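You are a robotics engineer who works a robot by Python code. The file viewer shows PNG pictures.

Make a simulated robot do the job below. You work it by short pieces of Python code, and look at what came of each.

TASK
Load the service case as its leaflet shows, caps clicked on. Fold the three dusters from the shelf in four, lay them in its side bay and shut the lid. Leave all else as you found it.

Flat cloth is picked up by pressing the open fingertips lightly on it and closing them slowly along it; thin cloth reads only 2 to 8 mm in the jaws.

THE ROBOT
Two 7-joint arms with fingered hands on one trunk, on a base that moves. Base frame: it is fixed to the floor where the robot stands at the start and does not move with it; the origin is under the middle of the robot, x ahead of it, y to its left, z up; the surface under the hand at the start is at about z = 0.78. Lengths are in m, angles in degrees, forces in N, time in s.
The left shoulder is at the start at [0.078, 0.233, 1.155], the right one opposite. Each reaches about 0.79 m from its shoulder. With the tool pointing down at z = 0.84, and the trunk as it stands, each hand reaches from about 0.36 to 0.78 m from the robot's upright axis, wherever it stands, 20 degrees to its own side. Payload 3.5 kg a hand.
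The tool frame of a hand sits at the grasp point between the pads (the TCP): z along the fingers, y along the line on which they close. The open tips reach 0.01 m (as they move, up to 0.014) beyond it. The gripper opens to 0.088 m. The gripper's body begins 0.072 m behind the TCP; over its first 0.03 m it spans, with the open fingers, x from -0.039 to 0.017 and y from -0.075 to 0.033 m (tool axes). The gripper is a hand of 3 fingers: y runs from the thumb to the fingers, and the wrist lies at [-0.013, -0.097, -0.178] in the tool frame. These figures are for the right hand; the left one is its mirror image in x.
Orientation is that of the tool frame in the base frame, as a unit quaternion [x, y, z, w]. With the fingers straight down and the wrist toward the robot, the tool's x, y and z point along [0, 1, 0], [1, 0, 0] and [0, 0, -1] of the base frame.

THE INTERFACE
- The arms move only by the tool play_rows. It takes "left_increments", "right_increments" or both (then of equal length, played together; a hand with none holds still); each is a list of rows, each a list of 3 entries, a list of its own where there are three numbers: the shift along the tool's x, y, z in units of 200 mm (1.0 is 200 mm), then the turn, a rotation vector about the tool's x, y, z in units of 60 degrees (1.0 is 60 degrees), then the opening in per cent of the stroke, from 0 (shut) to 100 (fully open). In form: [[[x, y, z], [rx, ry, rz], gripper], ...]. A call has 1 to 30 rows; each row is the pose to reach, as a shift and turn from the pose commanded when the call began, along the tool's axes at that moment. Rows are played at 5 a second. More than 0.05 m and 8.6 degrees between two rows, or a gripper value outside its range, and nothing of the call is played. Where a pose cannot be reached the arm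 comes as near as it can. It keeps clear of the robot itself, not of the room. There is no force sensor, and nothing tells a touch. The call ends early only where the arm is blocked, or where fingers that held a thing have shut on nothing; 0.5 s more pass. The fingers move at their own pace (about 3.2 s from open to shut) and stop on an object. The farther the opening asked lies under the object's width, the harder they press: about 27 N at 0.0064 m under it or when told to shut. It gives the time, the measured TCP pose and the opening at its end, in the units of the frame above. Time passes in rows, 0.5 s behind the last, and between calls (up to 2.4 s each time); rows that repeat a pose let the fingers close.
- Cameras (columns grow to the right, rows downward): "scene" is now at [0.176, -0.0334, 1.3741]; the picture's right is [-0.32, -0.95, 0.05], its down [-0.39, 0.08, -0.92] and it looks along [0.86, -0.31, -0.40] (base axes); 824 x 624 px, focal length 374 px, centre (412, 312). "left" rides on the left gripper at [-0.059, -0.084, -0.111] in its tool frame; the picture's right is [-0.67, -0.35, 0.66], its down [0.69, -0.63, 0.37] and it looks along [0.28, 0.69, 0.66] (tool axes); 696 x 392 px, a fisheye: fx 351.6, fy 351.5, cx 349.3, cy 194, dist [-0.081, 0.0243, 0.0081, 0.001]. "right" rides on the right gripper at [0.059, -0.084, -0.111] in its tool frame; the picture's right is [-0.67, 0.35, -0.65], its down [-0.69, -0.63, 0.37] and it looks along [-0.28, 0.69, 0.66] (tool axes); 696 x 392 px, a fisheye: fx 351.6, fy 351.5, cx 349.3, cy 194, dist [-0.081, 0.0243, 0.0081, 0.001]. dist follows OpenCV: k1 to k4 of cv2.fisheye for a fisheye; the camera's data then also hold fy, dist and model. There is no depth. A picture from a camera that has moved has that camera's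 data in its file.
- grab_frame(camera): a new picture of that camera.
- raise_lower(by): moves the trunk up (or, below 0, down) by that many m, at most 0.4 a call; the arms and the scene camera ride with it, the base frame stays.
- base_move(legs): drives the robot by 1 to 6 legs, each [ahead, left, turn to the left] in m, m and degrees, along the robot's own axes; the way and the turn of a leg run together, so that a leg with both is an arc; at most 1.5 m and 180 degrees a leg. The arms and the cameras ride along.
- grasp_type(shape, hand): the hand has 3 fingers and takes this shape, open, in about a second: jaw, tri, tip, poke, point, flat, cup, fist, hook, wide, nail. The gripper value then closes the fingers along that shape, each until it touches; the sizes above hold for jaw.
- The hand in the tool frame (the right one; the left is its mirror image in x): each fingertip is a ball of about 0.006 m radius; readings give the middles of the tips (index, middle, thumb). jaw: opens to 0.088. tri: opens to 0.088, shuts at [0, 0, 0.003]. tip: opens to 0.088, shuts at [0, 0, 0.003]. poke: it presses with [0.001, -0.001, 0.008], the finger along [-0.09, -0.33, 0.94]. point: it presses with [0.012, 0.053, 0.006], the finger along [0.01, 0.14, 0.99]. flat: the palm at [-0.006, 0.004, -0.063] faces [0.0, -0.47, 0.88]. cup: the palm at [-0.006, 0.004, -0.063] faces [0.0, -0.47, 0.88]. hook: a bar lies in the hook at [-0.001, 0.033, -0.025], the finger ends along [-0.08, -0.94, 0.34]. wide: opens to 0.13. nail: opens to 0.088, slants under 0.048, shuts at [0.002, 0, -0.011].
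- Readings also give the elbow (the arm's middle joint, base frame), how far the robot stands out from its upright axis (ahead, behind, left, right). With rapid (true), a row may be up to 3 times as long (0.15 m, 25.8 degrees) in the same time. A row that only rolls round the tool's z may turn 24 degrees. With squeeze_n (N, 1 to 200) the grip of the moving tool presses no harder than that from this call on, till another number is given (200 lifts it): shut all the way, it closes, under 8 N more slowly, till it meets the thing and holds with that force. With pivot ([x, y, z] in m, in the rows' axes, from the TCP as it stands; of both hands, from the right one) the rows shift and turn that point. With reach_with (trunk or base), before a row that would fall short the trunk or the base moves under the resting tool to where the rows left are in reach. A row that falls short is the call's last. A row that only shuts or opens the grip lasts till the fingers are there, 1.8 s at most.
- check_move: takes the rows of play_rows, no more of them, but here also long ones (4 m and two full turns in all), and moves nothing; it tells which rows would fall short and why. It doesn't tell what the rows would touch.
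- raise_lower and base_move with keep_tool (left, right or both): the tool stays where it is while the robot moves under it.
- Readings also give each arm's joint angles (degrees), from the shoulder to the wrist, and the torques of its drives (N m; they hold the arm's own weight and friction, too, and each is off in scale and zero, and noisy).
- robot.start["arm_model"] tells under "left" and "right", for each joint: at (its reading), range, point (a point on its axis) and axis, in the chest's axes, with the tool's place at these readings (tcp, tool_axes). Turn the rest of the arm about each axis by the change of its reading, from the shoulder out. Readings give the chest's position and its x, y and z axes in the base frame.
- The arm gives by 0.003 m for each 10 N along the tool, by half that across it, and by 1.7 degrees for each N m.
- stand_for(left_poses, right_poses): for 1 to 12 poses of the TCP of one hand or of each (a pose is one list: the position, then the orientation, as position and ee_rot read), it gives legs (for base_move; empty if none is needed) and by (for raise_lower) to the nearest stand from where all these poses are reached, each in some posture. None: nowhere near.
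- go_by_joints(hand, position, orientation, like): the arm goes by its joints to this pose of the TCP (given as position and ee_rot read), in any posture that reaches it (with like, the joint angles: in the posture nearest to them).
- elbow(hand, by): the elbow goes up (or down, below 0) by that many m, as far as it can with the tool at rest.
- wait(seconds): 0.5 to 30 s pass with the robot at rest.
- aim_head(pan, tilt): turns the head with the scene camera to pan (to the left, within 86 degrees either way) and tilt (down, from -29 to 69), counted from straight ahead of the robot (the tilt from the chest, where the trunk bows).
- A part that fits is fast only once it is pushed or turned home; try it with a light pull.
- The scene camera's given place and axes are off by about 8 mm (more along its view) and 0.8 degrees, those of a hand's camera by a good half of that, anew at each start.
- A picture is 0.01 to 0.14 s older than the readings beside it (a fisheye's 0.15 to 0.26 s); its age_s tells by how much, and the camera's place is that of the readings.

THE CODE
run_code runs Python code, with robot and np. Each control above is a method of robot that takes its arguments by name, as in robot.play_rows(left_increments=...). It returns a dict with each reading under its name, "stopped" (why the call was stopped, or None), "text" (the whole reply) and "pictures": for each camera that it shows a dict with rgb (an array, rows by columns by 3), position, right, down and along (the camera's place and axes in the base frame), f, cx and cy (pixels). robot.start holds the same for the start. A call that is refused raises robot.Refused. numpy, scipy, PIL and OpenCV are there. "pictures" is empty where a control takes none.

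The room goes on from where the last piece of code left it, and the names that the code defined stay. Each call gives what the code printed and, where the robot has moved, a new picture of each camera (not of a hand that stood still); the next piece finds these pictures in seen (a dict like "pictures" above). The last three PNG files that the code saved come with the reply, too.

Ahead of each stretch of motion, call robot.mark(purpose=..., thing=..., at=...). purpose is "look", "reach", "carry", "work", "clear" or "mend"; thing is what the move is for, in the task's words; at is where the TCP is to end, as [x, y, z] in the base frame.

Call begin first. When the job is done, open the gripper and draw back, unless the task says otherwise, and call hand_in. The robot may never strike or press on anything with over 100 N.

Request:
begin()

```text
The code runs in /workdir/runs/start0.
t: 0.0
left_position: [0.4146, 0.1337, 1.1398]
left_ee_rot: [0.706, 0.708, -0.001, 0.001]
left_finger_gap: 0.0876
left_shape: jaw
left_fingertips: [[-0.0047, 0.0492, 0.0018], [0.0089, 0.0505, 0.0033], [-0.0003, -0.0505, 0.0016]]
left_joint angles: [110.0, 71.3, -60.5, 130.1, 124.3, -115.0, 122.2]
left_joint torques: [9.77, 1.99, 4.31, -2.83, -0.41, -0.18, 0.05]
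left_elbow: [0.278, 0.428, 1.271]
right_position: [0.4242, -0.196, 1.1323]
right_ee_rot: [0.707, 0.707, -0.001, -0.001]
right_finger_gap: 0.0876
right_shape: jaw
right_fingertips: [[0.0047, 0.0495, 0.0018], [-0.0094, 0.05, 0.0023], [0.0004, -0.0499, 0.0009]]
right_joint angles: [107.7, 84.9, -63.4, 131.6, -125.5, 103.8, -139.0]
right_joint torques: [7.25, 0.4, 4.88, -2.01, -0.36, -0.16, 0.12]
right_elbow: [0.224, -0.474, 1.264]
trunk travel left (down, up): [-0.215, 0.24]
robot x, y, heading: [0.0014, -0.0034, 0.0]
stands out: [0.49, 0.23, 0.49, 0.54]
chest position: [0.0192, -0.0003, 1.1372]
chest axes: [[0.9879, 0.0, -0.155], [0.0, 1.0, 0.0003], [0.155, -0.0003, 0.9879]]
head pan, tilt: [-18.6, 15.0]
at 0 s; pictures: scene, right, left
```

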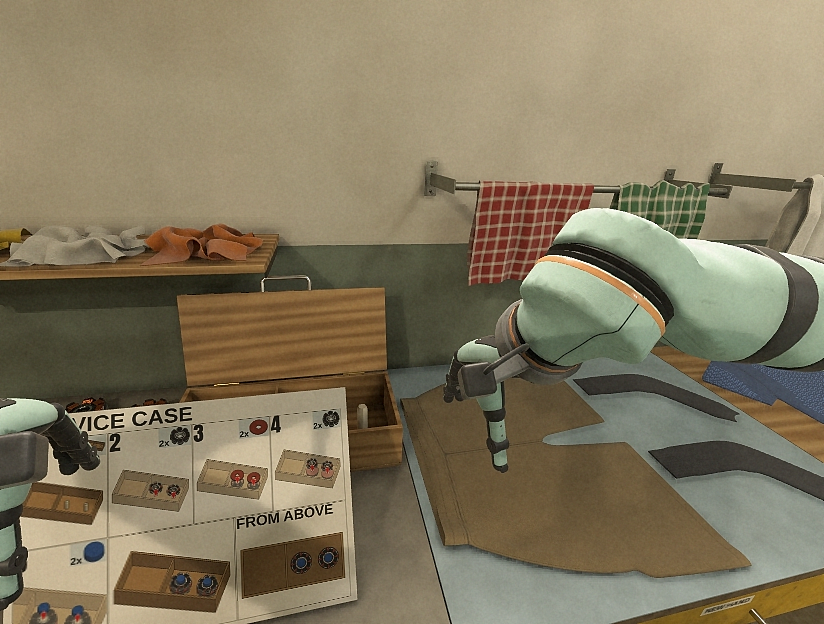

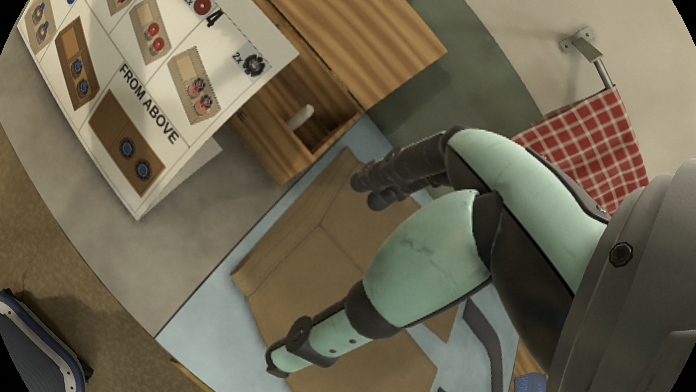

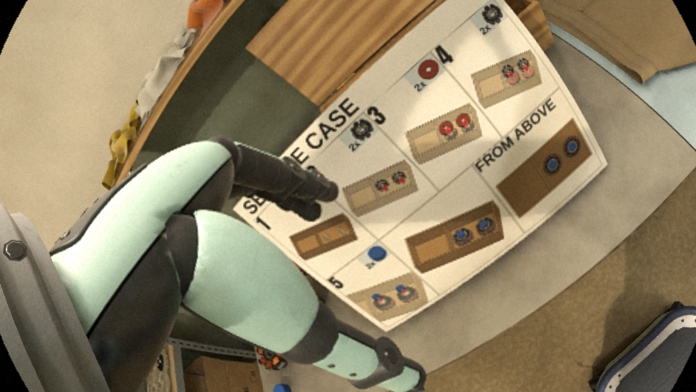

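```python
import numpy as np, cv2
from PIL import Image
print(robot.start.keys())
print(robot.start['arm_model'])
for k,v in robot.start['pictures'].items():
    print(k,{a:(b if a!='rgb' else b.shape) for a,b in v.items()})
def save(im,name,crop=None,s=1):
    a=im['rgb'] if isinstance(im,dict) else im
    a=np.asarray(a).astype(np.uint8)
    if crop is not None:
        x0,y0,x1,y1=crop; a=a[y0:y1,x0:x1]
    if s!=1: a=cv2.resize(a,None,fx=s,fy=s,interpolation=cv2.INTER_CUBIC)
    Image.fromarray(a).save(name)
S0=robot.start['pictures']
save(S0['scene'],'a.png',(0,370,400,624),3)
save(S0['left'],'b.png',(220,0,630,340),3)
robot.mark(purpose='look',thing='service case, parts and shelf',at=[0.4146,0.1337,1.1398])
r=robot.aim_head(pan=20,tilt=25)
print(r['text'])
```

```text
dict_keys(['stopped', 'text', 't', 'left_position', 'left_ee_rot', 'left_finger_gap', 'left_shape', 'left_fingertips', 'left_joint angles', 'left_joint torques', 'left_elbow', 'right_position', 'right_ee_rot', 'right_finger_gap', 'right_shape', 'right_fingertips', 'right_joint angles', 'right_joint torques', 'right_elbow', 'trunk travel left (down, up)', 'robot x, y, heading', 'stands out', 'chest position', 'chest axes', 'head pan, tilt', 'pictures', 'arm_model'])
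{'left': {'at': [110.02, 71.32, -60.52, 130.06, 124.26, -115.01, 122.25], 'range': [[-66.0, 170.0], [-23.0, 147.0], [-147.0, 147.0], [2.0, 144.0], [-164.0, 164.0], [-164.0, 164.0], [-172.0, 172.0]], 'point': [[0.0366, 0.1733, 0.0008], [0.0552, 0.2328, 0.0264], [0.1048, 0.2974, 0.0654], [0.2349, 0.428, 0.1717], [0.2583, 0.3401, 0.2022], [0.2629, 0.1473, 0.2259], [0.3025, 0.1472, 0.1878]], 'axis': [[0.0008, -0.9554, -0.2953], [-0.345, -0.2774, 0.8967], [-0.5493, -0.715, -0.4325], [0.6749, -0.0743, -0.7342], [-0.0237, 0.9922, -0.1222], [-0.8687, 0.461, -0.1811], [-0.72, 0.001, 0.694]], 'slides': [False, False, False, False, False, False, False], 'tcp': [0.3866, 0.1343, 0.0656], 'tool_axes': [[-0.0007, 1.0, -0.0021], [0.9876, 0.001, 0.1573], [0.1573, -0.002, -0.9875]]}, 'right': {'at': [107.66, 84.92, -63.44, 131.63, -125.51, 103.83, -139.03], 'range': [[-66.0, 170.0], [-23.0, 147.0], [-147.0, 147.0], [2.0, 144.0], [-164.0, 164.0], [-164.0, 164.0], [-172.0, 172.0]], 'point': [[0.0366, -0.1727, 0.0009], [0.0555, -0.2324, 0.0257], [0.088, -0.3092, 0.0605], [0.1827, -0.4733, 0.1574], [0.2256, -0.3941, 0.1903], [0.2738, -0.2082, 0.2204], [0.3134, -0.2082, 0.1821]], 'axis': [[-0.0009, -0.9553, 0.2958], [0.306, -0.2818, -0.9094], [0.3599, -0.8501, 0.3846], [-0.6678, 0.0531, 0.7425], [0.2479, 0.9564, 0.1545], [-0.0348, 0.6541, -0.7556], [0.719, 0.0001, -0.695]], 'slides': [False, False, False, False, False, False, False], 'tcp': [0.3972, -0.1955, 0.0598], 'tool_axes': [[0.0003, 1.0, 0.0003], [0.9878, -0.0003, 0.1559], [0.1559, 0.0003, -0.9878]]}}
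scene {'position': array([ 0.176 , -0.0334,  1.3741]), 'right': array([-0.3156, -0.9476,  0.0493]), 'down': array([-0.3924,  0.0831, -0.916 ]), 'along': array([ 0.8639, -0.3084, -0.3981]), 'f': 374.3, 'cx': 412.0, 'cy': 312.0, 'age_s': 0.02, 'rgb': (624, 824, 3)}
right {'position': array([ 0.3396, -0.1381,  1.2425]), 'right': array([ 0.3501, -0.6697,  0.655 ]), 'down': array([-0.6295, -0.6859, -0.3649]), 'along': array([ 0.6937, -0.2845, -0.6616]), 'f': 351.6, 'cx': 349.3, 'cy': 194.0, 'fy': 351.5, 'dist': array([-0.081 ,  0.0243,  0.0081,  0.001 ]), 'model': 'fisheye', 'age_s': 0.232, 'rgb': (392, 696, 3)}
left {'position': array([0.3302, 0.076 , 1.2508]), 'right': array([-0.3473, -0.6719, -0.6542]), 'down': array([-0.6309,  0.6835, -0.3671]), 'along': array([ 0.6938,  0.2853, -0.6612]), 'f': 351.6, 'cx': 349.3, 'cy': 194.0, 'fy': 351.5, 'dist': array([-0.081 ,  0.0243,  0.0081,  0.001 ]), 'model': 'fisheye', 'age_s': 0.201, 'rgb': (392, 696, 3)}
t: 1.4
left_position: [0.4149, 0.1338, 1.1394]
left_ee_rot: [0.706, 0.708, -0.001, 0.0]
left_finger_gap: 0.0876
left_shape: jaw
left_fingertips: [[-0.0047, 0.0492, 0.0018], [0.0089, 0.0505, 0.0033], [-0.0003, -0.0505, 0.0016]]
left_joint angles: [109.9, 71.3, -60.5, 130.0, 124.2, -115.0, 122.2]
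left_joint torques: [9.58, 1.98, 4.47, -2.8, -0.44, -0.18, 0.03]
left_elbow: [0.278, 0.428, 1.27]
right_position: [0.4245, -0.196, 1.1318]
right_ee_rot: [0.707, 0.707, -0.001, -0.002]
right_finger_gap: 0.0878
right_shape: jaw
right_fingertips: [[0.0047, 0.0495, 0.0018], [-0.0094, 0.05, 0.0023], [0.0004, -0.0499, 0.0009]]
right_joint angles: [107.6, 84.9, -63.5, 131.6, -125.5, 103.8, -139.0]
right_joint torques: [7.06, 0.31, 4.9, -2.02, -0.4, -0.13, 0.1]
right_elbow: [0.224, -0.474, 1.264]
trunk travel left (down, up): [-0.215, 0.24]
robot x, y, heading: [0.0014, -0.0034, 0.0]
stands out: [0.49, 0.23, 0.49, 0.54]
chest position: [0.0192, -0.0003, 1.1372]
chest axes: [[0.9879, 0.0, -0.155], [0.0, 1.0, 0.0002], [0.155, -0.0002, 0.9879]]
head pan, tilt: [20.0, 25.0]
at 1 s; pictures: scene, a.png, b.png
```

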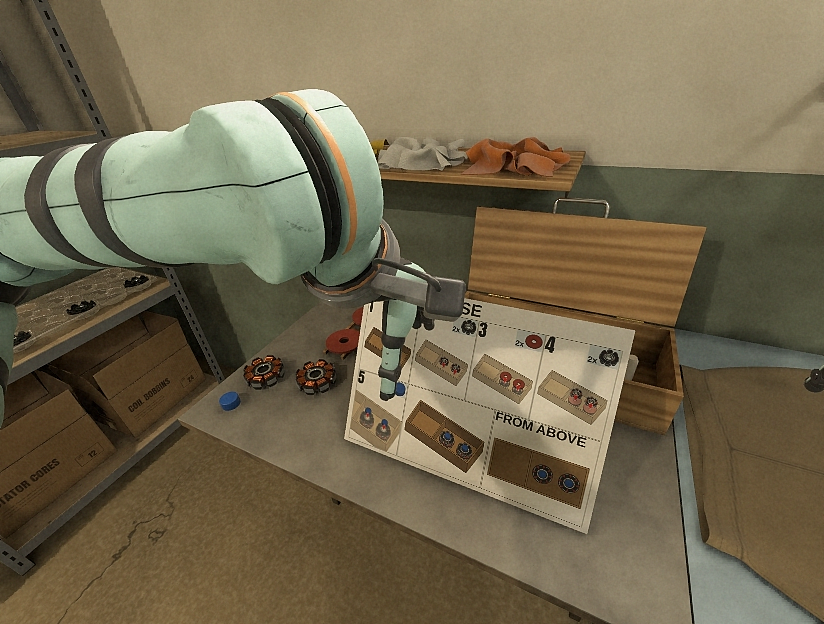

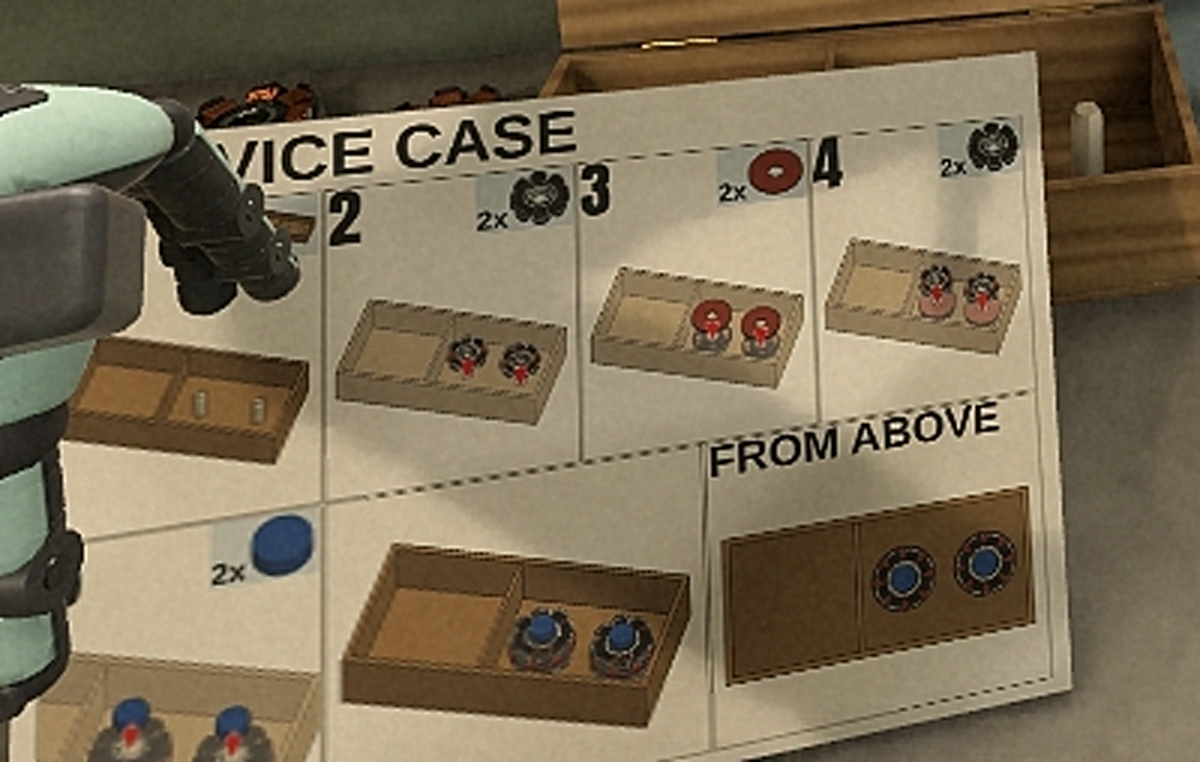

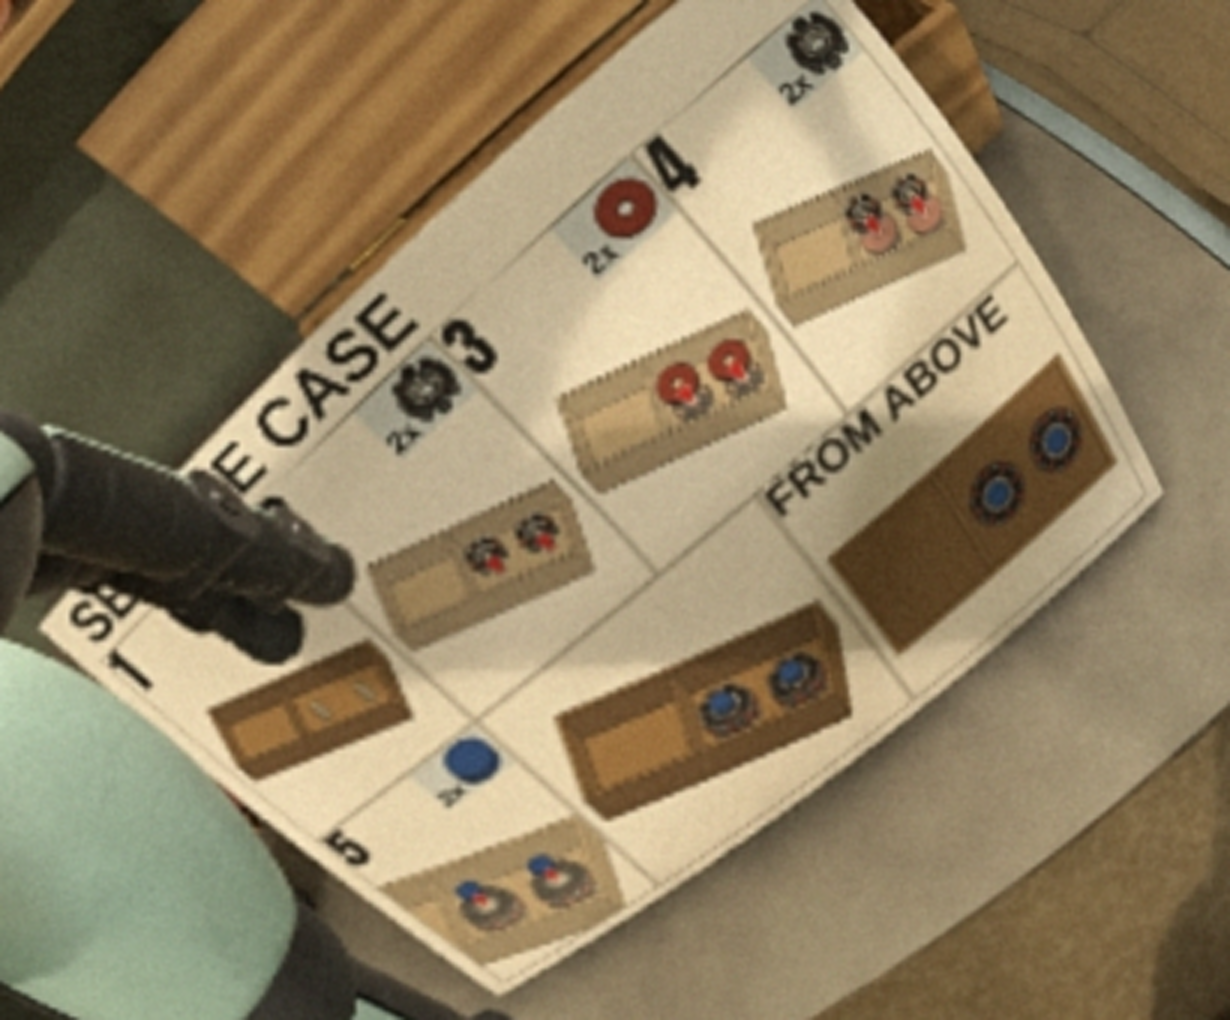

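```python
from scipy.spatial.transform import Rotation as Rot
def ray(c,u,v):
    if c.get('model')=='fisheye':
        K=np.array([[c['f'],0,c['cx']],[0,c['fy'],c['cy']],[0,0,1.]])
        xd=(u-c['cx'])/c['f']; yd=(v-c['cy'])/c['fy']; td=np.hypot(xd,yd); k=c['dist']; t=td
        for i in range(30):
            f=t*(1+k[0]*t**2+k[1]*t**4+k[2]*t**6+k[3]*t**8)-td
            df=1+3*k[0]*t**2+5*k[1]*t**4+7*k[2]*t**6+9*k[3]*t**8
            t-=f/df
        s=np.sin(t)/td if td>1e-9 else 1
        d=xd*s*np.array(c['right'])+yd*s*np.array(c['down'])+np.cos(t)*np.array(c['along'])
    else:
        d=(u-c['cx'])/c['f']*np.array(c['right'])+(v-c['cy'])/c['f']*np.array(c['down'])+np.array(c['along'])
    return np.array(c['position']),d/np.linalg.norm(d)
def onz(c,u,v,z):
    o,d=ray(c,u,v); return o+d*(z-o[2])/d[2]
def proj(c,p):
    p=np.atleast_2d(np.array(p,float))-np.array(c['position'])
    x=p@np.array(c['right']);y=p@np.array(c['down']);z=p@np.array(c['along'])
    if c.get('model')=='fisheye':
        r=np.hypot(x,y)+1e-12;t=np.arctan2(r,z);k=c['dist']
        td=t*(1+k[0]*t**2+k[1]*t**4+k[2]*t**6+k[3]*t**8)
        out=np.stack([c['cx']+c['f']*td*x/r,c['cy']+c['fy']*td*y/r],-1)
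    else:
        out=np.stack([c['cx']+c['f']*x/z,c['cy']+c['f']*y/z],-1)
    return out.squeeze()
def tri(*obs):
    A=np.zeros((3,3));b=np.zeros(3);rs=[]
    for c,u,v in obs:
        o,d=ray(c,u,v);M=np.eye(3)-np.outer(d,d);A+=M;b+=M@o;rs.append((o,M))
    p=np.linalg.solve(A,b)
    return p,[float(np.linalg.norm(M@(p-o))) for o,M in rs]
np.set_printoptions(precision=4,suppress=True)
S1=seen['scene']
print({a:b for a,b in S1.items() if a!='rgb'})
save(S1,'a.png',(0,240,420,480),3)
save(S1,'b.png',(330,280,690,540),3.5)
save(S1,'c.png',(340,110,720,330),3)
for n,(u,v) in dict(tablecorner=(181,422),cap=(230,406),st1=(264,378),st2=(316,382),red=(342,343),leafL=(345,439),leafR=(587,533),caseR=(666,435)).items():
    print(n,onz(S1,u,v,0.78))
print('leafR',tri((S1,587,533),(S0['scene'],357,600)))
print('lidTR',tri((S1,705,227),(S0['scene'],385,288)))
```

```text
{'position': array([0.1706, 0.0344, 1.3568]), 'right': array([ 0.3375, -0.9398, -0.0532]), 'down': array([-0.5335, -0.1444, -0.8333]), 'along': array([ 0.7755,  0.3096, -0.5502]), 'f': 374.3, 'cx': 412.0, 'cy': 312.0, 'age_s': 0.033}
tablecorner [0.4812 0.6754 0.78  ]
cap [0.546  0.6086 0.78  ]
st1 [0.6381 0.5938 0.78  ]
st2 [0.6614 0.4706 0.78  ]
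red [0.8032 0.4826 0.78  ]
leafL [0.5447 0.3348 0.78  ]
leafR [ 0.5048 -0.0818  0.78  ]
caseR [ 0.7267 -0.2175  0.78  ]
leafR (array([ 0.54  , -0.0954,  0.7147]), [0.002390577124251426, 0.002390577124251453])
lidTR (array([ 1.0736, -0.2733,  1.0401]), [0.0035832047806602188, 0.003583204780659989])
at 1 s; pictures: a.png, b.png, c.png
```

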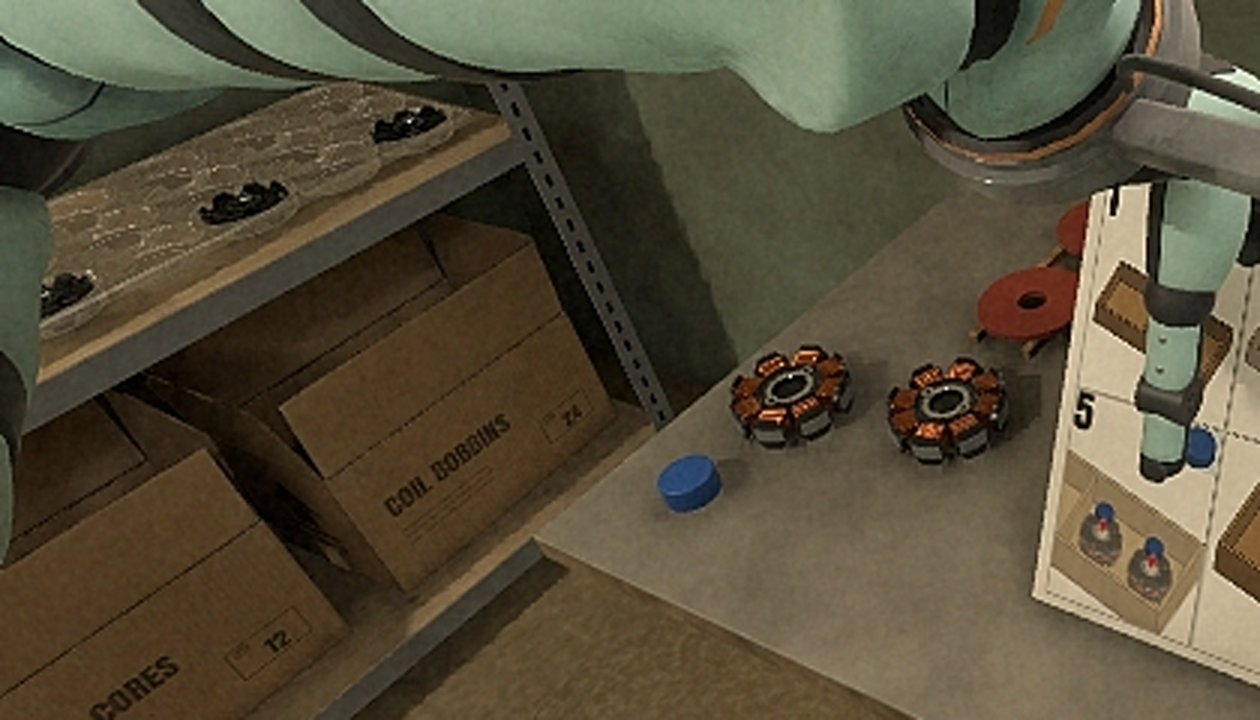

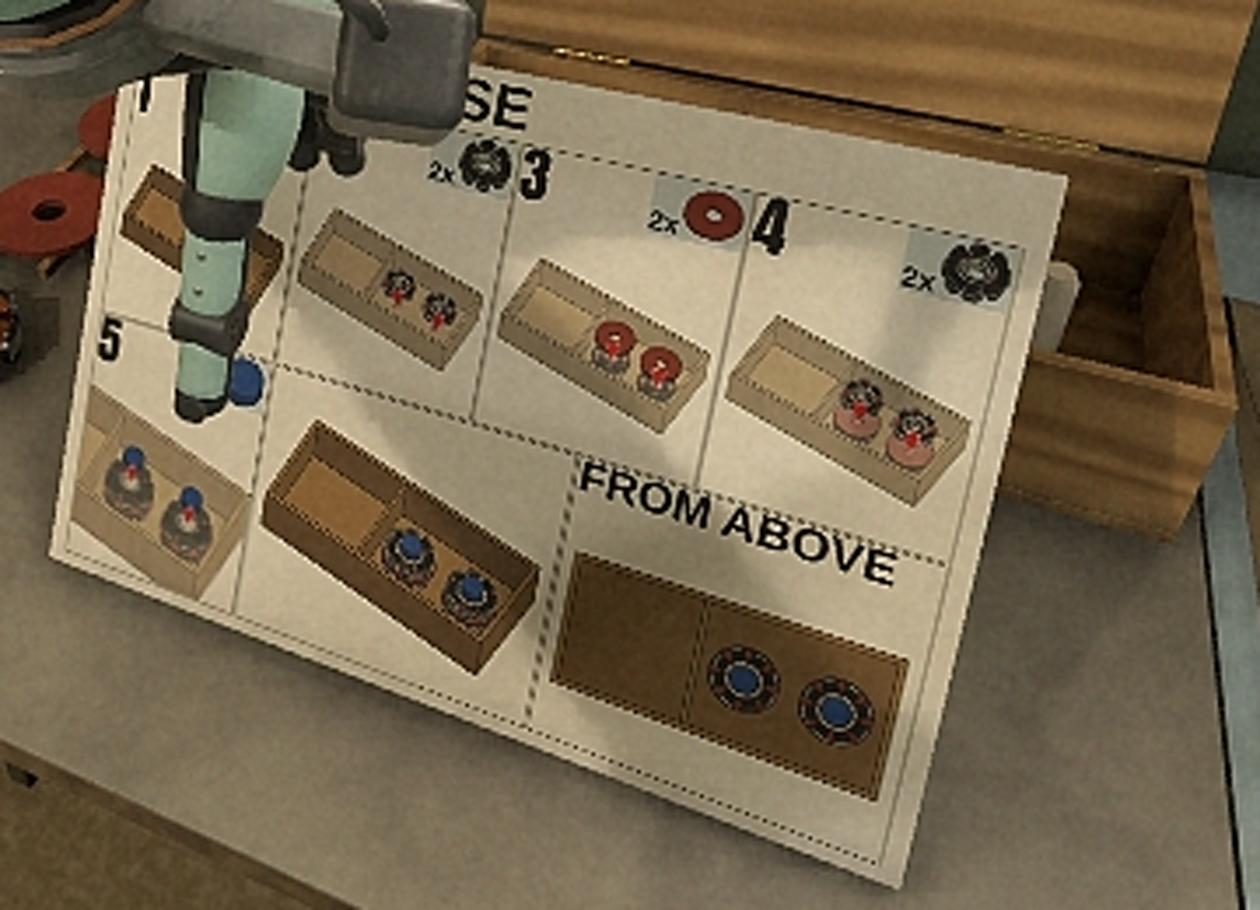

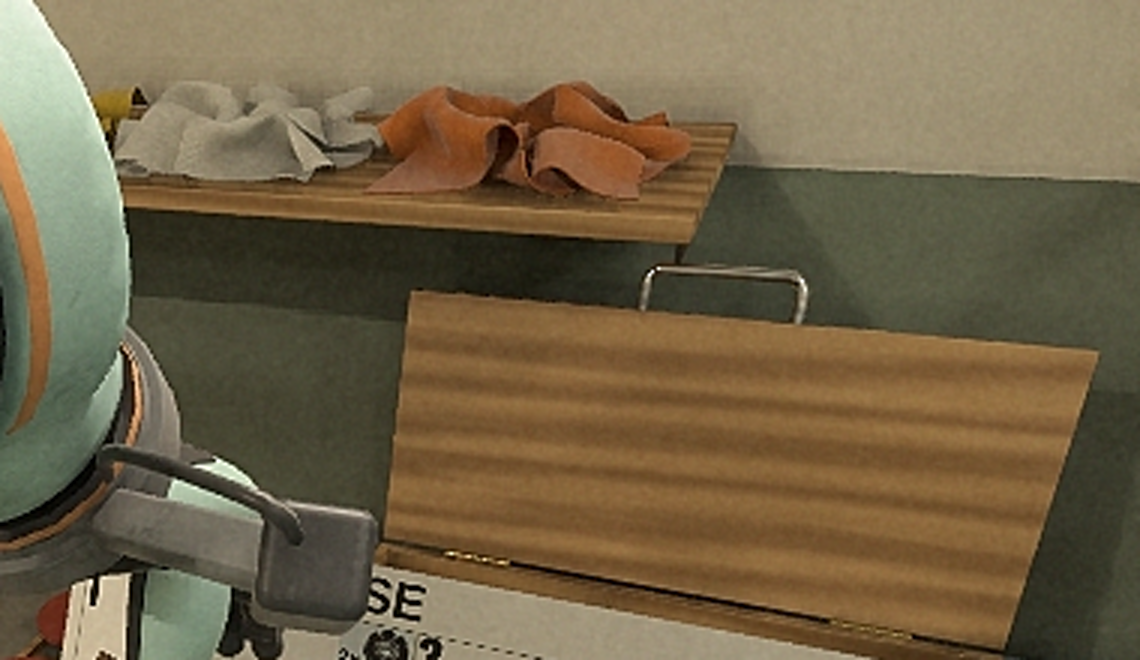

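```python
print('rack feet',onz(S1,222,383,0.1),onz(S1,22,573,0.0), onz(S1,215,380,0.15))
print('front edge',onz(S1,181,422,.78),onz(S1,400,528,.78),onz(S1,600,620,.78))
print('left edge',onz(S1,318,304,.78))
print('right edge',onz(S1,693,620,.78),onz(S1,675,430,.78))
L0,R0,C0=S0['left'],S0['right'],S0['scene']
print('leafBR',tri((S1,587,533),(C0,357,600),(L0,607,164),(R0,137,220)))
print('leafTR',tri((S1,635,330),(C0,345,387),(R0,299,53)))
print('leafBL',tri((S1,345,439),(L0,386,331)))
print('lidTR',tri((S1,705,227),(C0,385,288),(R0,447,51)))
print('lidTL',tri((S1,477,207),(C0,178,295),(L0,246,49)))
print('caseFR top',tri((S1,683,396),(C0,402,428),(R0,311,155)))
print('caseFR bot',tri((S1,666,435),(C0,402,465),(R0,283,186)))
print('hinge R',tri((S1,675,327),(C0,387,371),(R0,364,111)))
print('shelf FR',tri((S1,570,182),(C0,265,267)))
print('post top',tri((S1,632,357),(C0,362,405),(R0,310,108)))
save(R0,'a.png',(100,0,500,260),3)
```

```text
rack feet [1.0985 1.4351 0.1   ] [0.236  1.5328 0.    ] [1.0681 1.4283 0.15  ]
front edge [0.4812 0.6754 0.78  ] [0.4266 0.1781 0.78  ] [ 0.4018 -0.0941  0.78  ]
left edge [0.9509 0.6442 0.78  ]
right edge [ 0.4373 -0.1983  0.78  ] [ 0.7434 -0.2344  0.78  ]
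leafBR (array([ 0.4914, -0.0839,  0.795 ]), [0.006777112178626638, 0.004584861075369827, 0.003232476282265529, 0.003311559878382901])
leafTR (array([ 0.6539, -0.0992,  1.038 ]), [0.003340832295419247, 0.0036570234051410866, 0.0032457547397497077])
leafBL (array([0.5194, 0.3153, 0.8199]), [0.0011766918262352455, 0.0011766918262351238])
lidTR (array([ 1.0038, -0.2509,  1.0646]), [0.003946727260367036, 0.005229890809376186, 0.0026768379461505456])
lidTL (array([1.0366, 0.1958, 1.0697]), [0.003158602123500322, 0.007241093945650174, 0.0047482659898971154])
caseFR top (array([ 0.6991, -0.2066,  0.8996]), [0.0038484889049502863, 0.005814658599864434, 0.002128666782185709])
caseFR bot (array([ 0.7307, -0.2237,  0.7716]), [0.004378074400984577, 0.0036254419352712932, 0.0025897258352367758])
hinge R (array([ 0.9181, -0.2382,  0.8823]), [0.005927201549063615, 0.004225827395044745, 0.005418270218893662])
shelf FR (array([0.9119, 0.0071, 1.1611]), [0.005768958933172869, 0.005768958933172939])
post top (array([ 0.8364, -0.1603,  0.8545]), [0.00459276850058147, 0.0055885798427048545, 0.005351607681338209])
at 1 s; pictures: a.png
```

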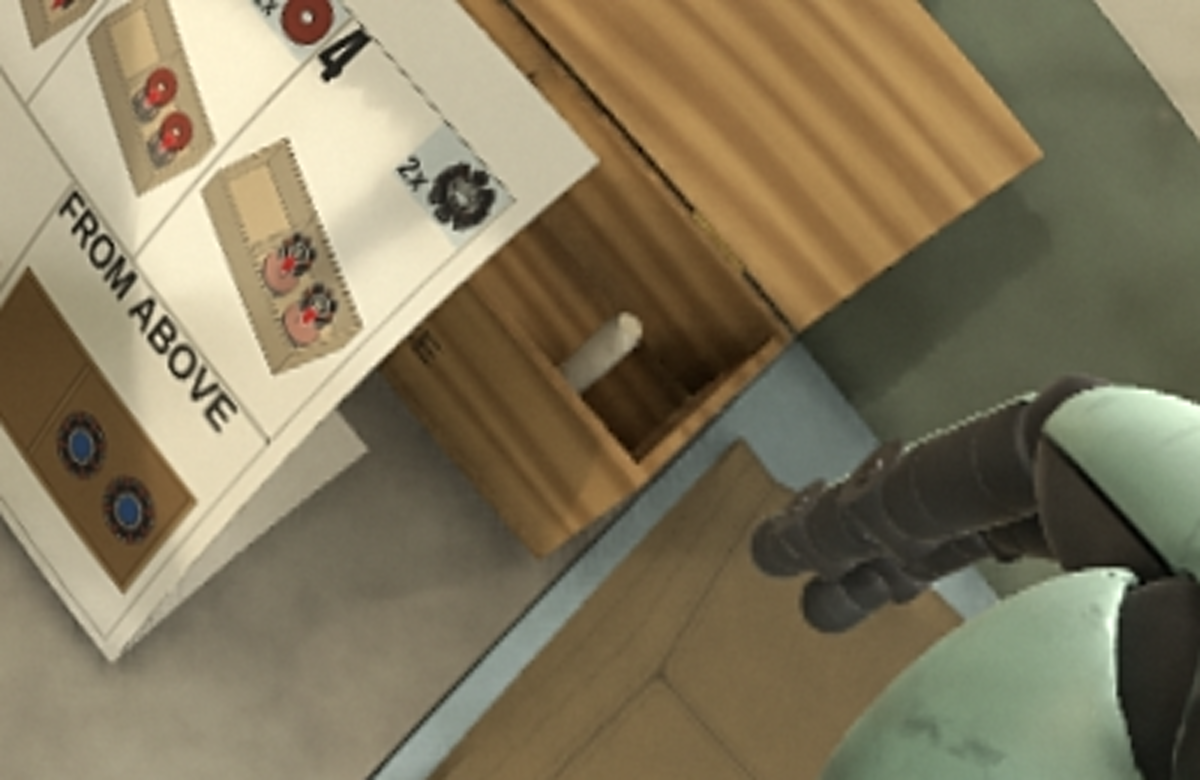

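```python
robot.mark(purpose='reach',thing='parts for the service case',at=[0.48,0.56,1.14])
r=robot.base_move(legs=[[0.06,0.48,-5]])
print(r['text'])
r=robot.aim_head(pan=0,tilt=25)
S2=robot.grab_frame(camera='scene')
print(S2.keys())
```

```text
t: 4.4
left_position: [0.5046, 0.5632, 1.1402]
left_ee_rot: [0.738, 0.675, 0.0, -0.001]
left_finger_gap: 0.0876
left_shape: jaw
left_fingertips: [[-0.0047, 0.0492, 0.0018], [0.0089, 0.0505, 0.0033], [-0.0003, -0.0505, 0.0016]]
left_joint angles: [110.0, 71.3, -60.5, 130.0, 124.3, -115.0, 122.2]
left_joint torques: [9.07, 2.59, 4.45, -3.16, -0.47, -0.22, 0.01]
left_elbow: [0.395, 0.871, 1.271]
right_position: [0.4846, 0.2338, 1.1322]
right_ee_rot: [0.738, 0.674, 0.001, -0.002]
right_finger_gap: 0.0878
right_shape: jaw
right_fingertips: [[0.0047, 0.0495, 0.0018], [-0.0094, 0.05, 0.0023], [0.0004, -0.0499, 0.0009]]
right_joint angles: [107.7, 84.9, -63.4, 131.6, -125.5, 103.9, -139.1]
right_joint torques: [7.06, -0.16, 4.66, -2.39, -0.4, -0.25, 0.08]
right_elbow: [0.261, -0.022, 1.264]
trunk travel left (down, up): [-0.215, 0.24]
robot x, y, heading: [0.0811, 0.4724, -5.2]
stands out: [0.49, 0.24, 0.49, 0.54]
chest position: [0.0989, 0.4653, 1.1372]
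chest axes: [[0.984, -0.0883, -0.1548], [0.0898, 0.996, 0.0024], [0.1539, -0.0163, 0.9879]]
head pan, tilt: [20.0, 25.0]
dict_keys(['stopped', 'text', 'taken', 'pictures'])
at 6 s; pictures: scene, right, left
```

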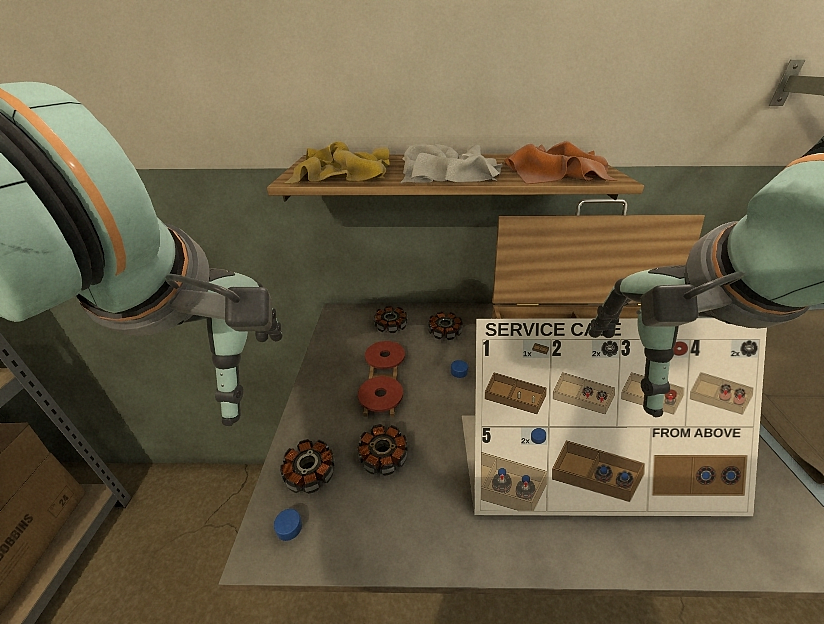

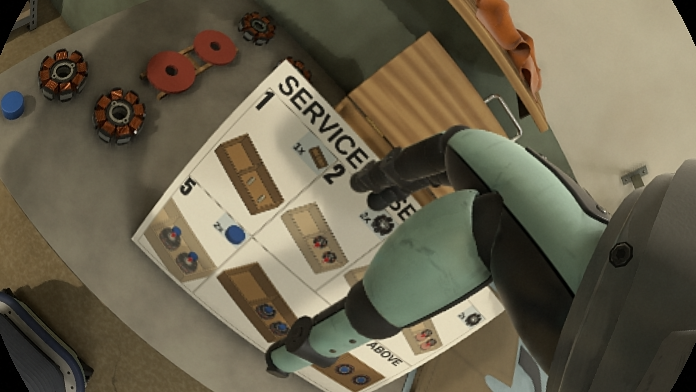

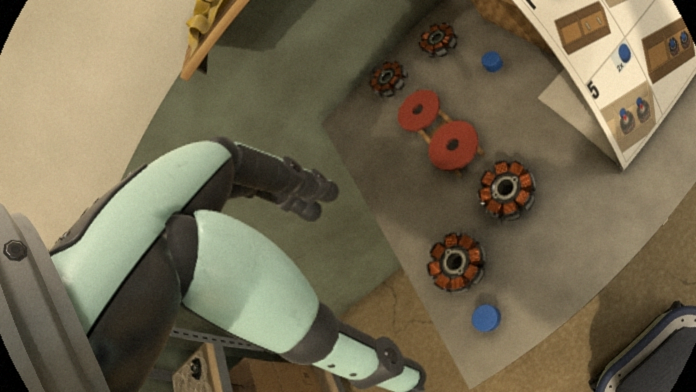

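```python
P2=dict(seen)
C2,L2,R2=P2['scene'],P2['left'],P2['right']
save(C2,'a.png',(250,290,490,560),4.5)
save(L2,'b.png',(350,0,570,350),3.5)
save(C2,'c.png',(465,305,775,525),4.5)
for k in P2: print(k,{a:b for a,b in P2[k].items() if a!='rgb'})
print('stA',tri((C2,307,461),(L2,455,261),(R2,63,72)))
print('stB',tri((C2,383,445),(L2,507,187),(R2,119,113)))
print('disc1',tri((C2,380,392),(L2,454,144),(R2,171,71)))
print('disc2',tri((C2,385,354),(L2,419,110),(R2,215,47)))
print('stC',tri((C2,391,316),(L2,388,77),(R2,256,26)))
print('stD',tri((C2,446,321),(L2,437,38)))
print('cap1',tri((C2,287,521),(L2,486,317),(R2,11,102)))
print('cap2',tri((C2,459,366),(L2,492,60)))
print('tblFL',tri((C2,219,584),(L2,471,388)))
print('tblBL',tri((C2,325,304),(L2,324,118)))
print('leafBL',tri((C2,475,516),(L2,623,168),(R2,132,239)))
print('leafTL',tri((C2,477,319),(R2,285,60)))
print('leaf foot',tri((C2,462,416),(L2,538,98)))
print('shelfFL',tri((C2,268,194),(L2,187,78)))
print('shelfFR',tri((C2,644,192),(R2,548,130),(S1,569,191)))
print('lidTL',tri((C2,499,216),(R2,430,32),(S1,477,207)))
```

```text
scene {'position': array([0.2561, 0.4532, 1.3558]), 'right': array([-0.0912, -0.9958, -0.0001]), 'down': array([-0.5564,  0.051 , -0.8294]), 'along': array([ 0.8259, -0.0755, -0.5587]), 'f': 374.3, 'cx': 412.0, 'cy': 312.0, 'age_s': 0.045}
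right {'position': array([0.4061, 0.3014, 1.2426]), 'right': array([ 0.2891, -0.6989,  0.6542]), 'down': array([-0.6888, -0.6265, -0.3648]), 'along': array([ 0.6648, -0.3451, -0.6626]), 'f': 351.6, 'cx': 349.3, 'cy': 194.0, 'fy': 351.5, 'dist': array([-0.081 ,  0.0243,  0.0081,  0.001 ]), 'model': 'fisheye', 'age_s': 0.224}
left {'position': array([0.416 , 0.5153, 1.2509]), 'right': array([-0.4069, -0.6377, -0.654 ]), 'down': array([-0.5672,  0.7376, -0.3663]), 'along': array([ 0.716 ,  0.2219, -0.6619]), 'f': 351.6, 'cx': 349.3, 'cy': 194.0, 'fy': 351.5, 'dist': array([-0.081 ,  0.0243,  0.0081,  0.001 ]), 'model': 'fisheye', 'age_s': 0.193}
stA (array([0.6396, 0.592 , 0.8066]), [0.004792083581786538, 0.002561016559457774, 0.0041259933662739605])
stB (array([0.6555, 0.4658, 0.8121]), [0.004293215720308896, 0.001777644523070388, 0.0033741477765042278])
disc1 (array([0.7871, 0.4675, 0.8039]), [0.003705166081907325, 0.00013965430828138194, 0.003636229257240439])
disc2 (array([0.909 , 0.4552, 0.7996]), [0.0027479054106220716, 0.0010134987249473511, 0.003672557785187325])
stC (array([1.0245, 0.4365, 0.8215]), [0.004836147286819138, 0.0019771819887100823, 0.006487008384973141])
stD (array([1.0023, 0.3005, 0.8154]), [0.002873271581587732, 0.002873271581587897])
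cap1 (array([0.5441, 0.607 , 0.8079]), [0.004225055061437373, 0.0032212267135813375, 0.0032015410415240355])
cap2 (array([0.8258, 0.3037, 0.8268]), [0.0019815105330412888, 0.001981510533041453])
tblFL (array([0.4761, 0.6792, 0.8107]), [0.0028485909644174376, 0.002848590964417269])
tblBL (array([0.9652, 0.5815, 0.9122]), [0.002542433516608579, 0.0025424335166085313])
leafBL (array([0.5358, 0.3323, 0.7936]), [0.0026243912982500026, 0.0005416811547207001, 0.002362534233675324])
leafTL (array([0.6922, 0.3178, 1.0397]), [0.0024037604121480236, 0.0024037604121477135])
leaf foot (array([0.7162, 0.3179, 0.8034]), [0.001082098465184077, 0.0010820984651839013])
shelfFL (array([0.8482, 0.6203, 1.1861]), [0.0005441331166805563, 0.000544133116680535])
shelfFR (array([0.8411, 0.0115, 1.1743]), [0.0031961315635485044, 0.004329017512086131, 0.003959449791605575])
lidTL (array([1.0164, 0.1937, 1.0761]), [0.0030184661905179, 0.004464578644622917, 0.0015688677791294216])
at 6 s; pictures: a.png, b.png, c.png
```

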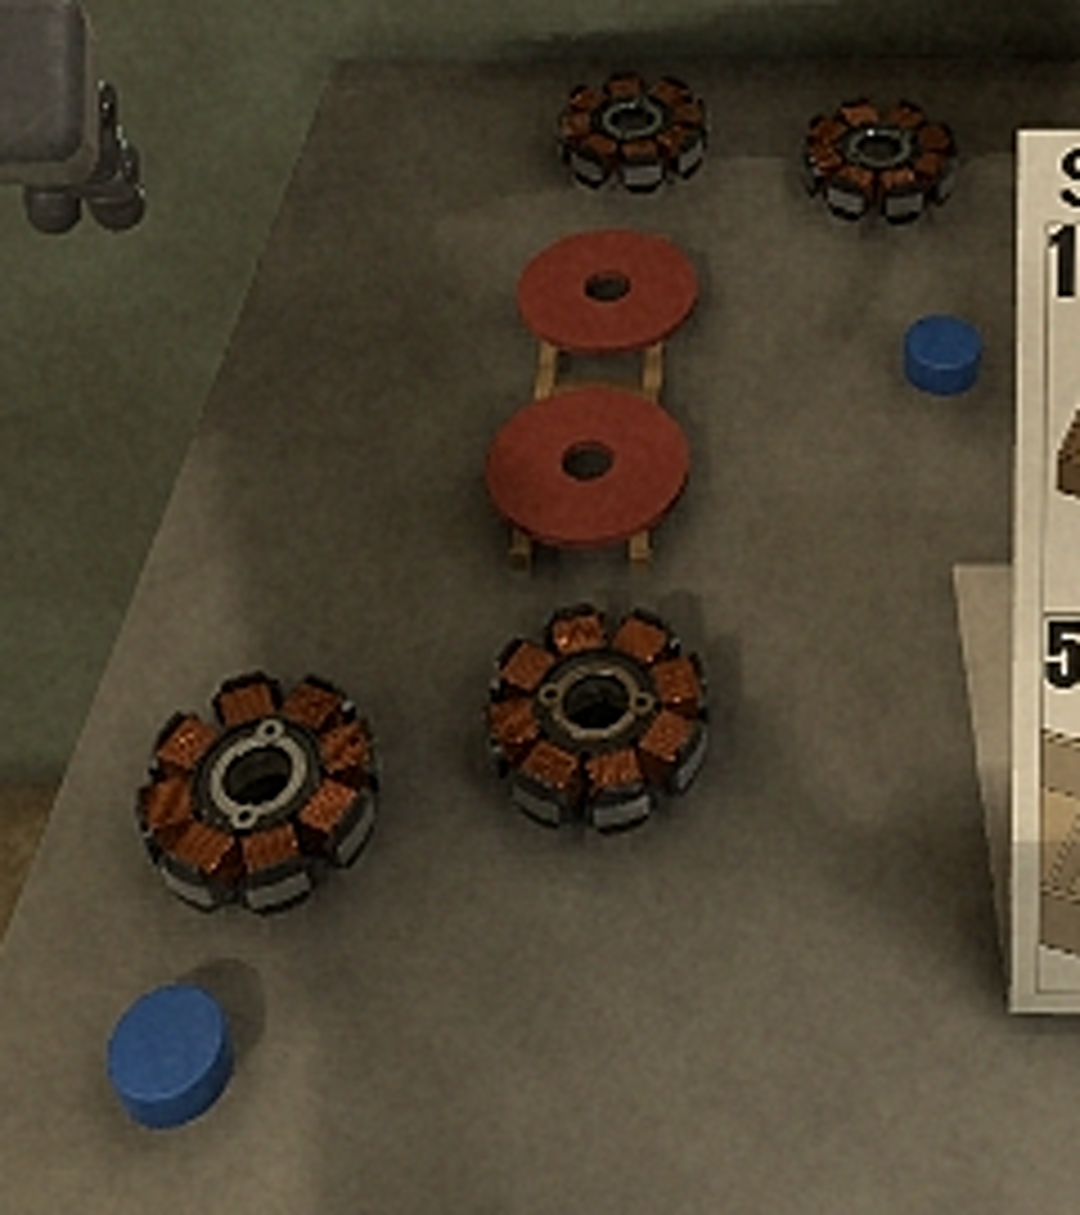

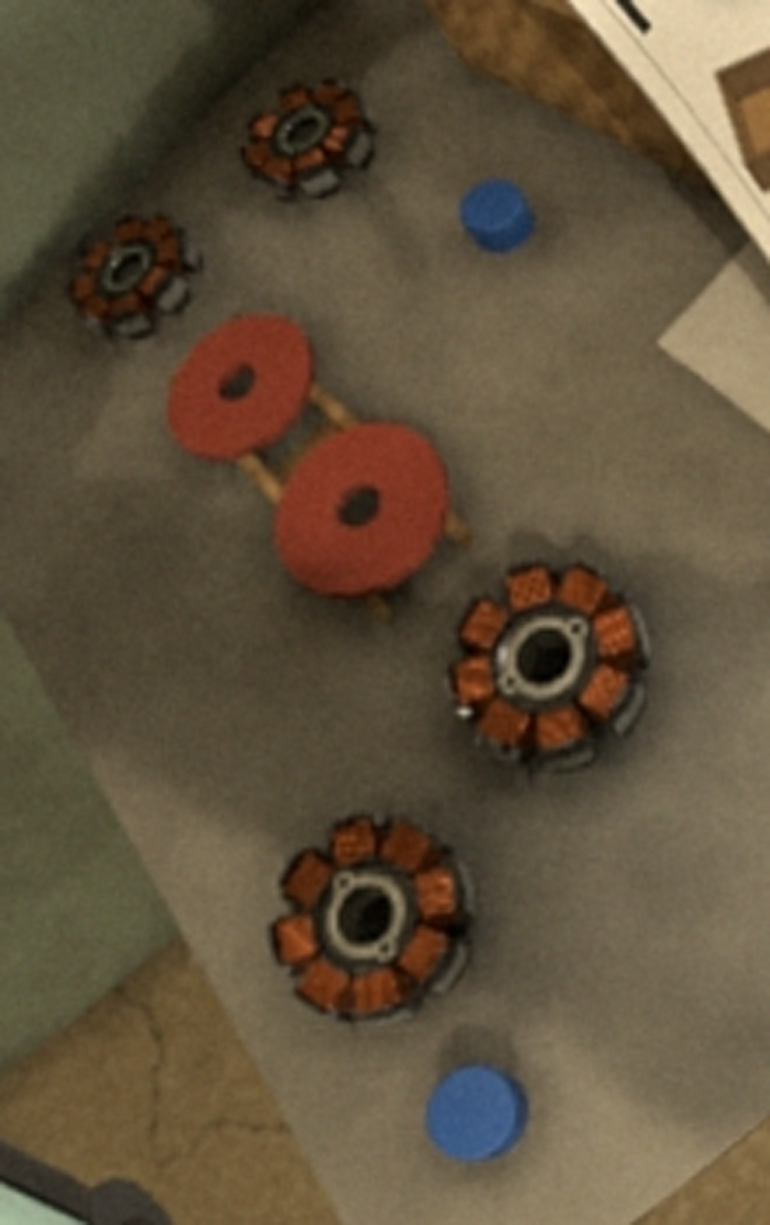

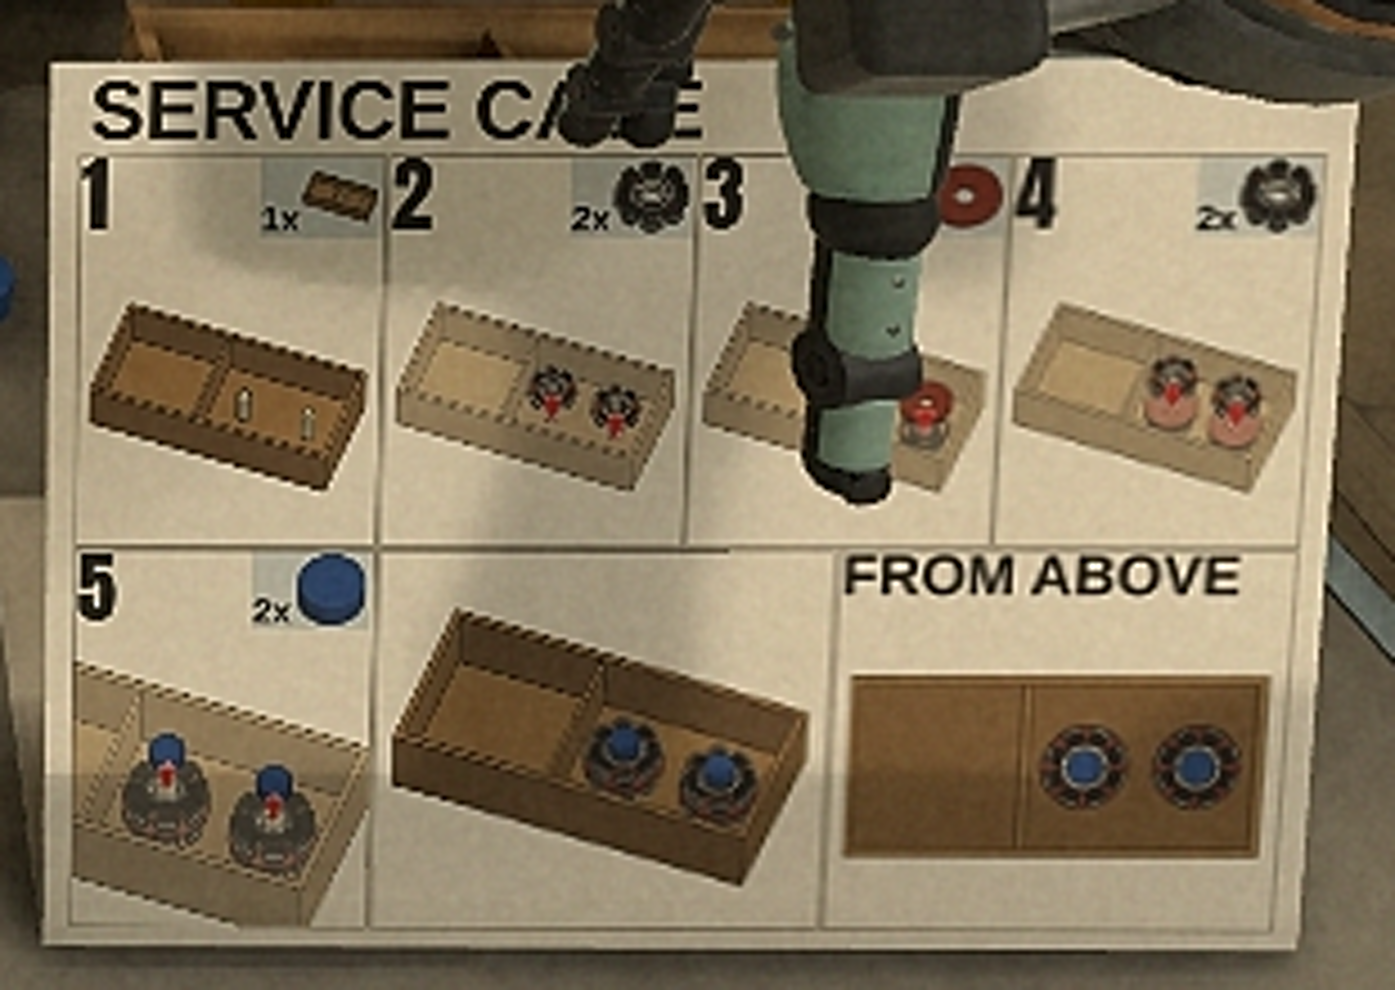

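```python
TH=np.radians(-5.2)
Rb=Rot.from_euler('z',TH).as_matrix()   # bench axes in base
def B(p): return np.array(p,float)@Rb       # base->bench
def W(p): return np.array(p,float)@Rb.T     # bench->base
for z in (0.1,0.2,0.3,0.4):
    print(z,[B(onz(R2,u,v,z)) for u,v in ((5,290),(50,325),(85,365),(88,385))],[B(onz(L2,u,v,z)) for u,v in ((690,308),(640,330),(595,370))])
print('robot',B([0.0811,0.4724,0]))
AM=robot.start['arm_model']
def fk(hand,q,chest=None):
    m=AM[hand];R=np.eye(3);t=np.zeros(3);pts=[];axs=[]
    for i in range(7):
        p=R@np.array(m['point'][i])+t;a=R@np.array(m['axis'][i]);a/=np.linalg.norm(a)
        pts.append(p);axs.append(a)
        Ri=Rot.from_rotvec(a*np.radians(q[i]-m['at'][i])).as_matrix()
        R=Ri@R;t=Ri@(t-p)+p
    tcp=R@np.array(m['tcp'])+t;Rt=R@np.array(m['tool_axes']).T
    pts=np.array(pts);axs=np.array(axs)
    if chest is not None:
        cp,cR=chest
        pts=pts@cR.T+cp;axs=axs@cR.T;tcp=cR@tcp+cp;Rt=cR@Rt
    return tcp,Rt,pts,axs
def chest_of(r): return np.array(r['chest position']),np.array(r['chest axes']).T
for h in ('left','right'):
    print(h,fk(h,r[h+'_joint angles'],chest_of(r))[:3],r[h+'_position'],r[h+'_elbow'])
def Rdown(yaw,pitch=0,roll=0):
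    # tool down, wrist toward robot, turned by yaw (deg, bench frame, ccw); pitch>0 tips the fingers forward
    R0=np.array([[0,1,0],[1,0,0],[0,0,-1.]]).T
    return Rb@Rot.from_euler('z',yaw,degrees=True).as_matrix()@Rot.from_euler('y',-pitch,degrees=True).as_matrix()@Rot.from_euler('x',roll,degrees=True).as_matrix()@R0
def pose(pb,R): return list(W(pb))+list(Rot.from_matrix(R).as_quat())
for nm,kw in dict(C=dict(left_poses=[pose([0.98,0.53,0.80],Rdown(0))]),D=dict(right_poses=[pose([0.97,0.39,0.80],Rdown(0))]),
   post=dict(right_poses=[pose([0.847,-0.084,0.81],Rdown(45)),pose([0.847,0.033,0.81],Rdown(45))])).items():
    print(nm,robot.stand_for(**kw)['text'])
```

```text
0.1 [array([0.2465, 0.6551, 0.1   ]), array([0.2772, 0.4769, 0.1   ]), array([0.2573, 0.3202, 0.1   ]), array([0.2099, 0.2797, 0.1   ])] [array([0.2074, 0.2731, 0.1   ]), array([0.2775, 0.439 , 0.1   ]), array([0.2764, 0.622 , 0.1   ])]
0.2 [array([0.2579, 0.6273, 0.2   ]), array([0.286 , 0.4647, 0.2   ]), array([0.2678, 0.3217, 0.2   ]), array([0.2245, 0.2847, 0.2   ])] [array([0.2213, 0.2973, 0.2   ]), array([0.2853, 0.4487, 0.2   ]), array([0.2843, 0.6158, 0.2   ])]
0.3 [array([0.2693, 0.5995, 0.3   ]), array([0.2947, 0.4524, 0.3   ]), array([0.2783, 0.3232, 0.3   ]), array([0.2392, 0.2897, 0.3   ])] [array([0.2352, 0.3214, 0.3   ]), array([0.2931, 0.4584, 0.3   ]), array([0.2923, 0.6096, 0.3   ])]
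0.4 [array([0.2808, 0.5716, 0.4   ]), array([0.3035, 0.4402, 0.4   ]), array([0.2888, 0.3246, 0.4   ]), array([0.2538, 0.2947, 0.4   ])] [array([0.2492, 0.3455, 0.4   ]), array([0.301 , 0.4682, 0.4   ]), array([0.3002, 0.6035, 0.4   ])]
robot [0.038  0.4778 0.    ]
left (array([0.502 , 0.5663, 1.1416]), array([[ 0.0884,  0.9961, -0.0001],
       [ 0.9961, -0.0885, -0.001 ],
       [-0.001 ,  0.    , -0.9999]]), array([[0.151 , 0.6369, 1.1324],
       [0.1786, 0.6942, 1.1548],
       [0.2392, 0.7536, 1.1856],
       [0.3955, 0.8705, 1.2704],
       [0.4155, 0.7805, 1.2968],
       [0.4066, 0.5877, 1.3194],
       [0.4396, 0.5847, 1.2755]])) [0.5052, 0.5655, 1.1398] [0.395, 0.871, 1.271]
right (array([0.4816, 0.2372, 1.135 ]), array([[ 0.0882,  0.9961,  0.0006],
       [ 0.9961, -0.0882,  0.0009],
       [ 0.001 ,  0.0006, -1.    ]]), array([[ 0.1199,  0.2923,  1.1324],
       [ 0.137 ,  0.2308,  1.1539],
       [ 0.1675,  0.151 ,  1.1833],
       [ 0.2609, -0.0222,  1.2644],
       [ 0.3153,  0.0525,  1.2903],
       [ 0.3839,  0.2329,  1.3128],
       [ 0.417 ,  0.23  ,  1.2688]])) [0.4851, 0.2361, 1.1324] [0.261, -0.022, 1.264]
C legs: [[0.3, 0.0, 0.0]]
by: -0.1
D legs: [[0.3, 0.0, 0.0]]
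by: -0.1
post legs: [[0.225, -0.15, 0.0]]
by: -0.1
at 6 s; pictures: scene
```

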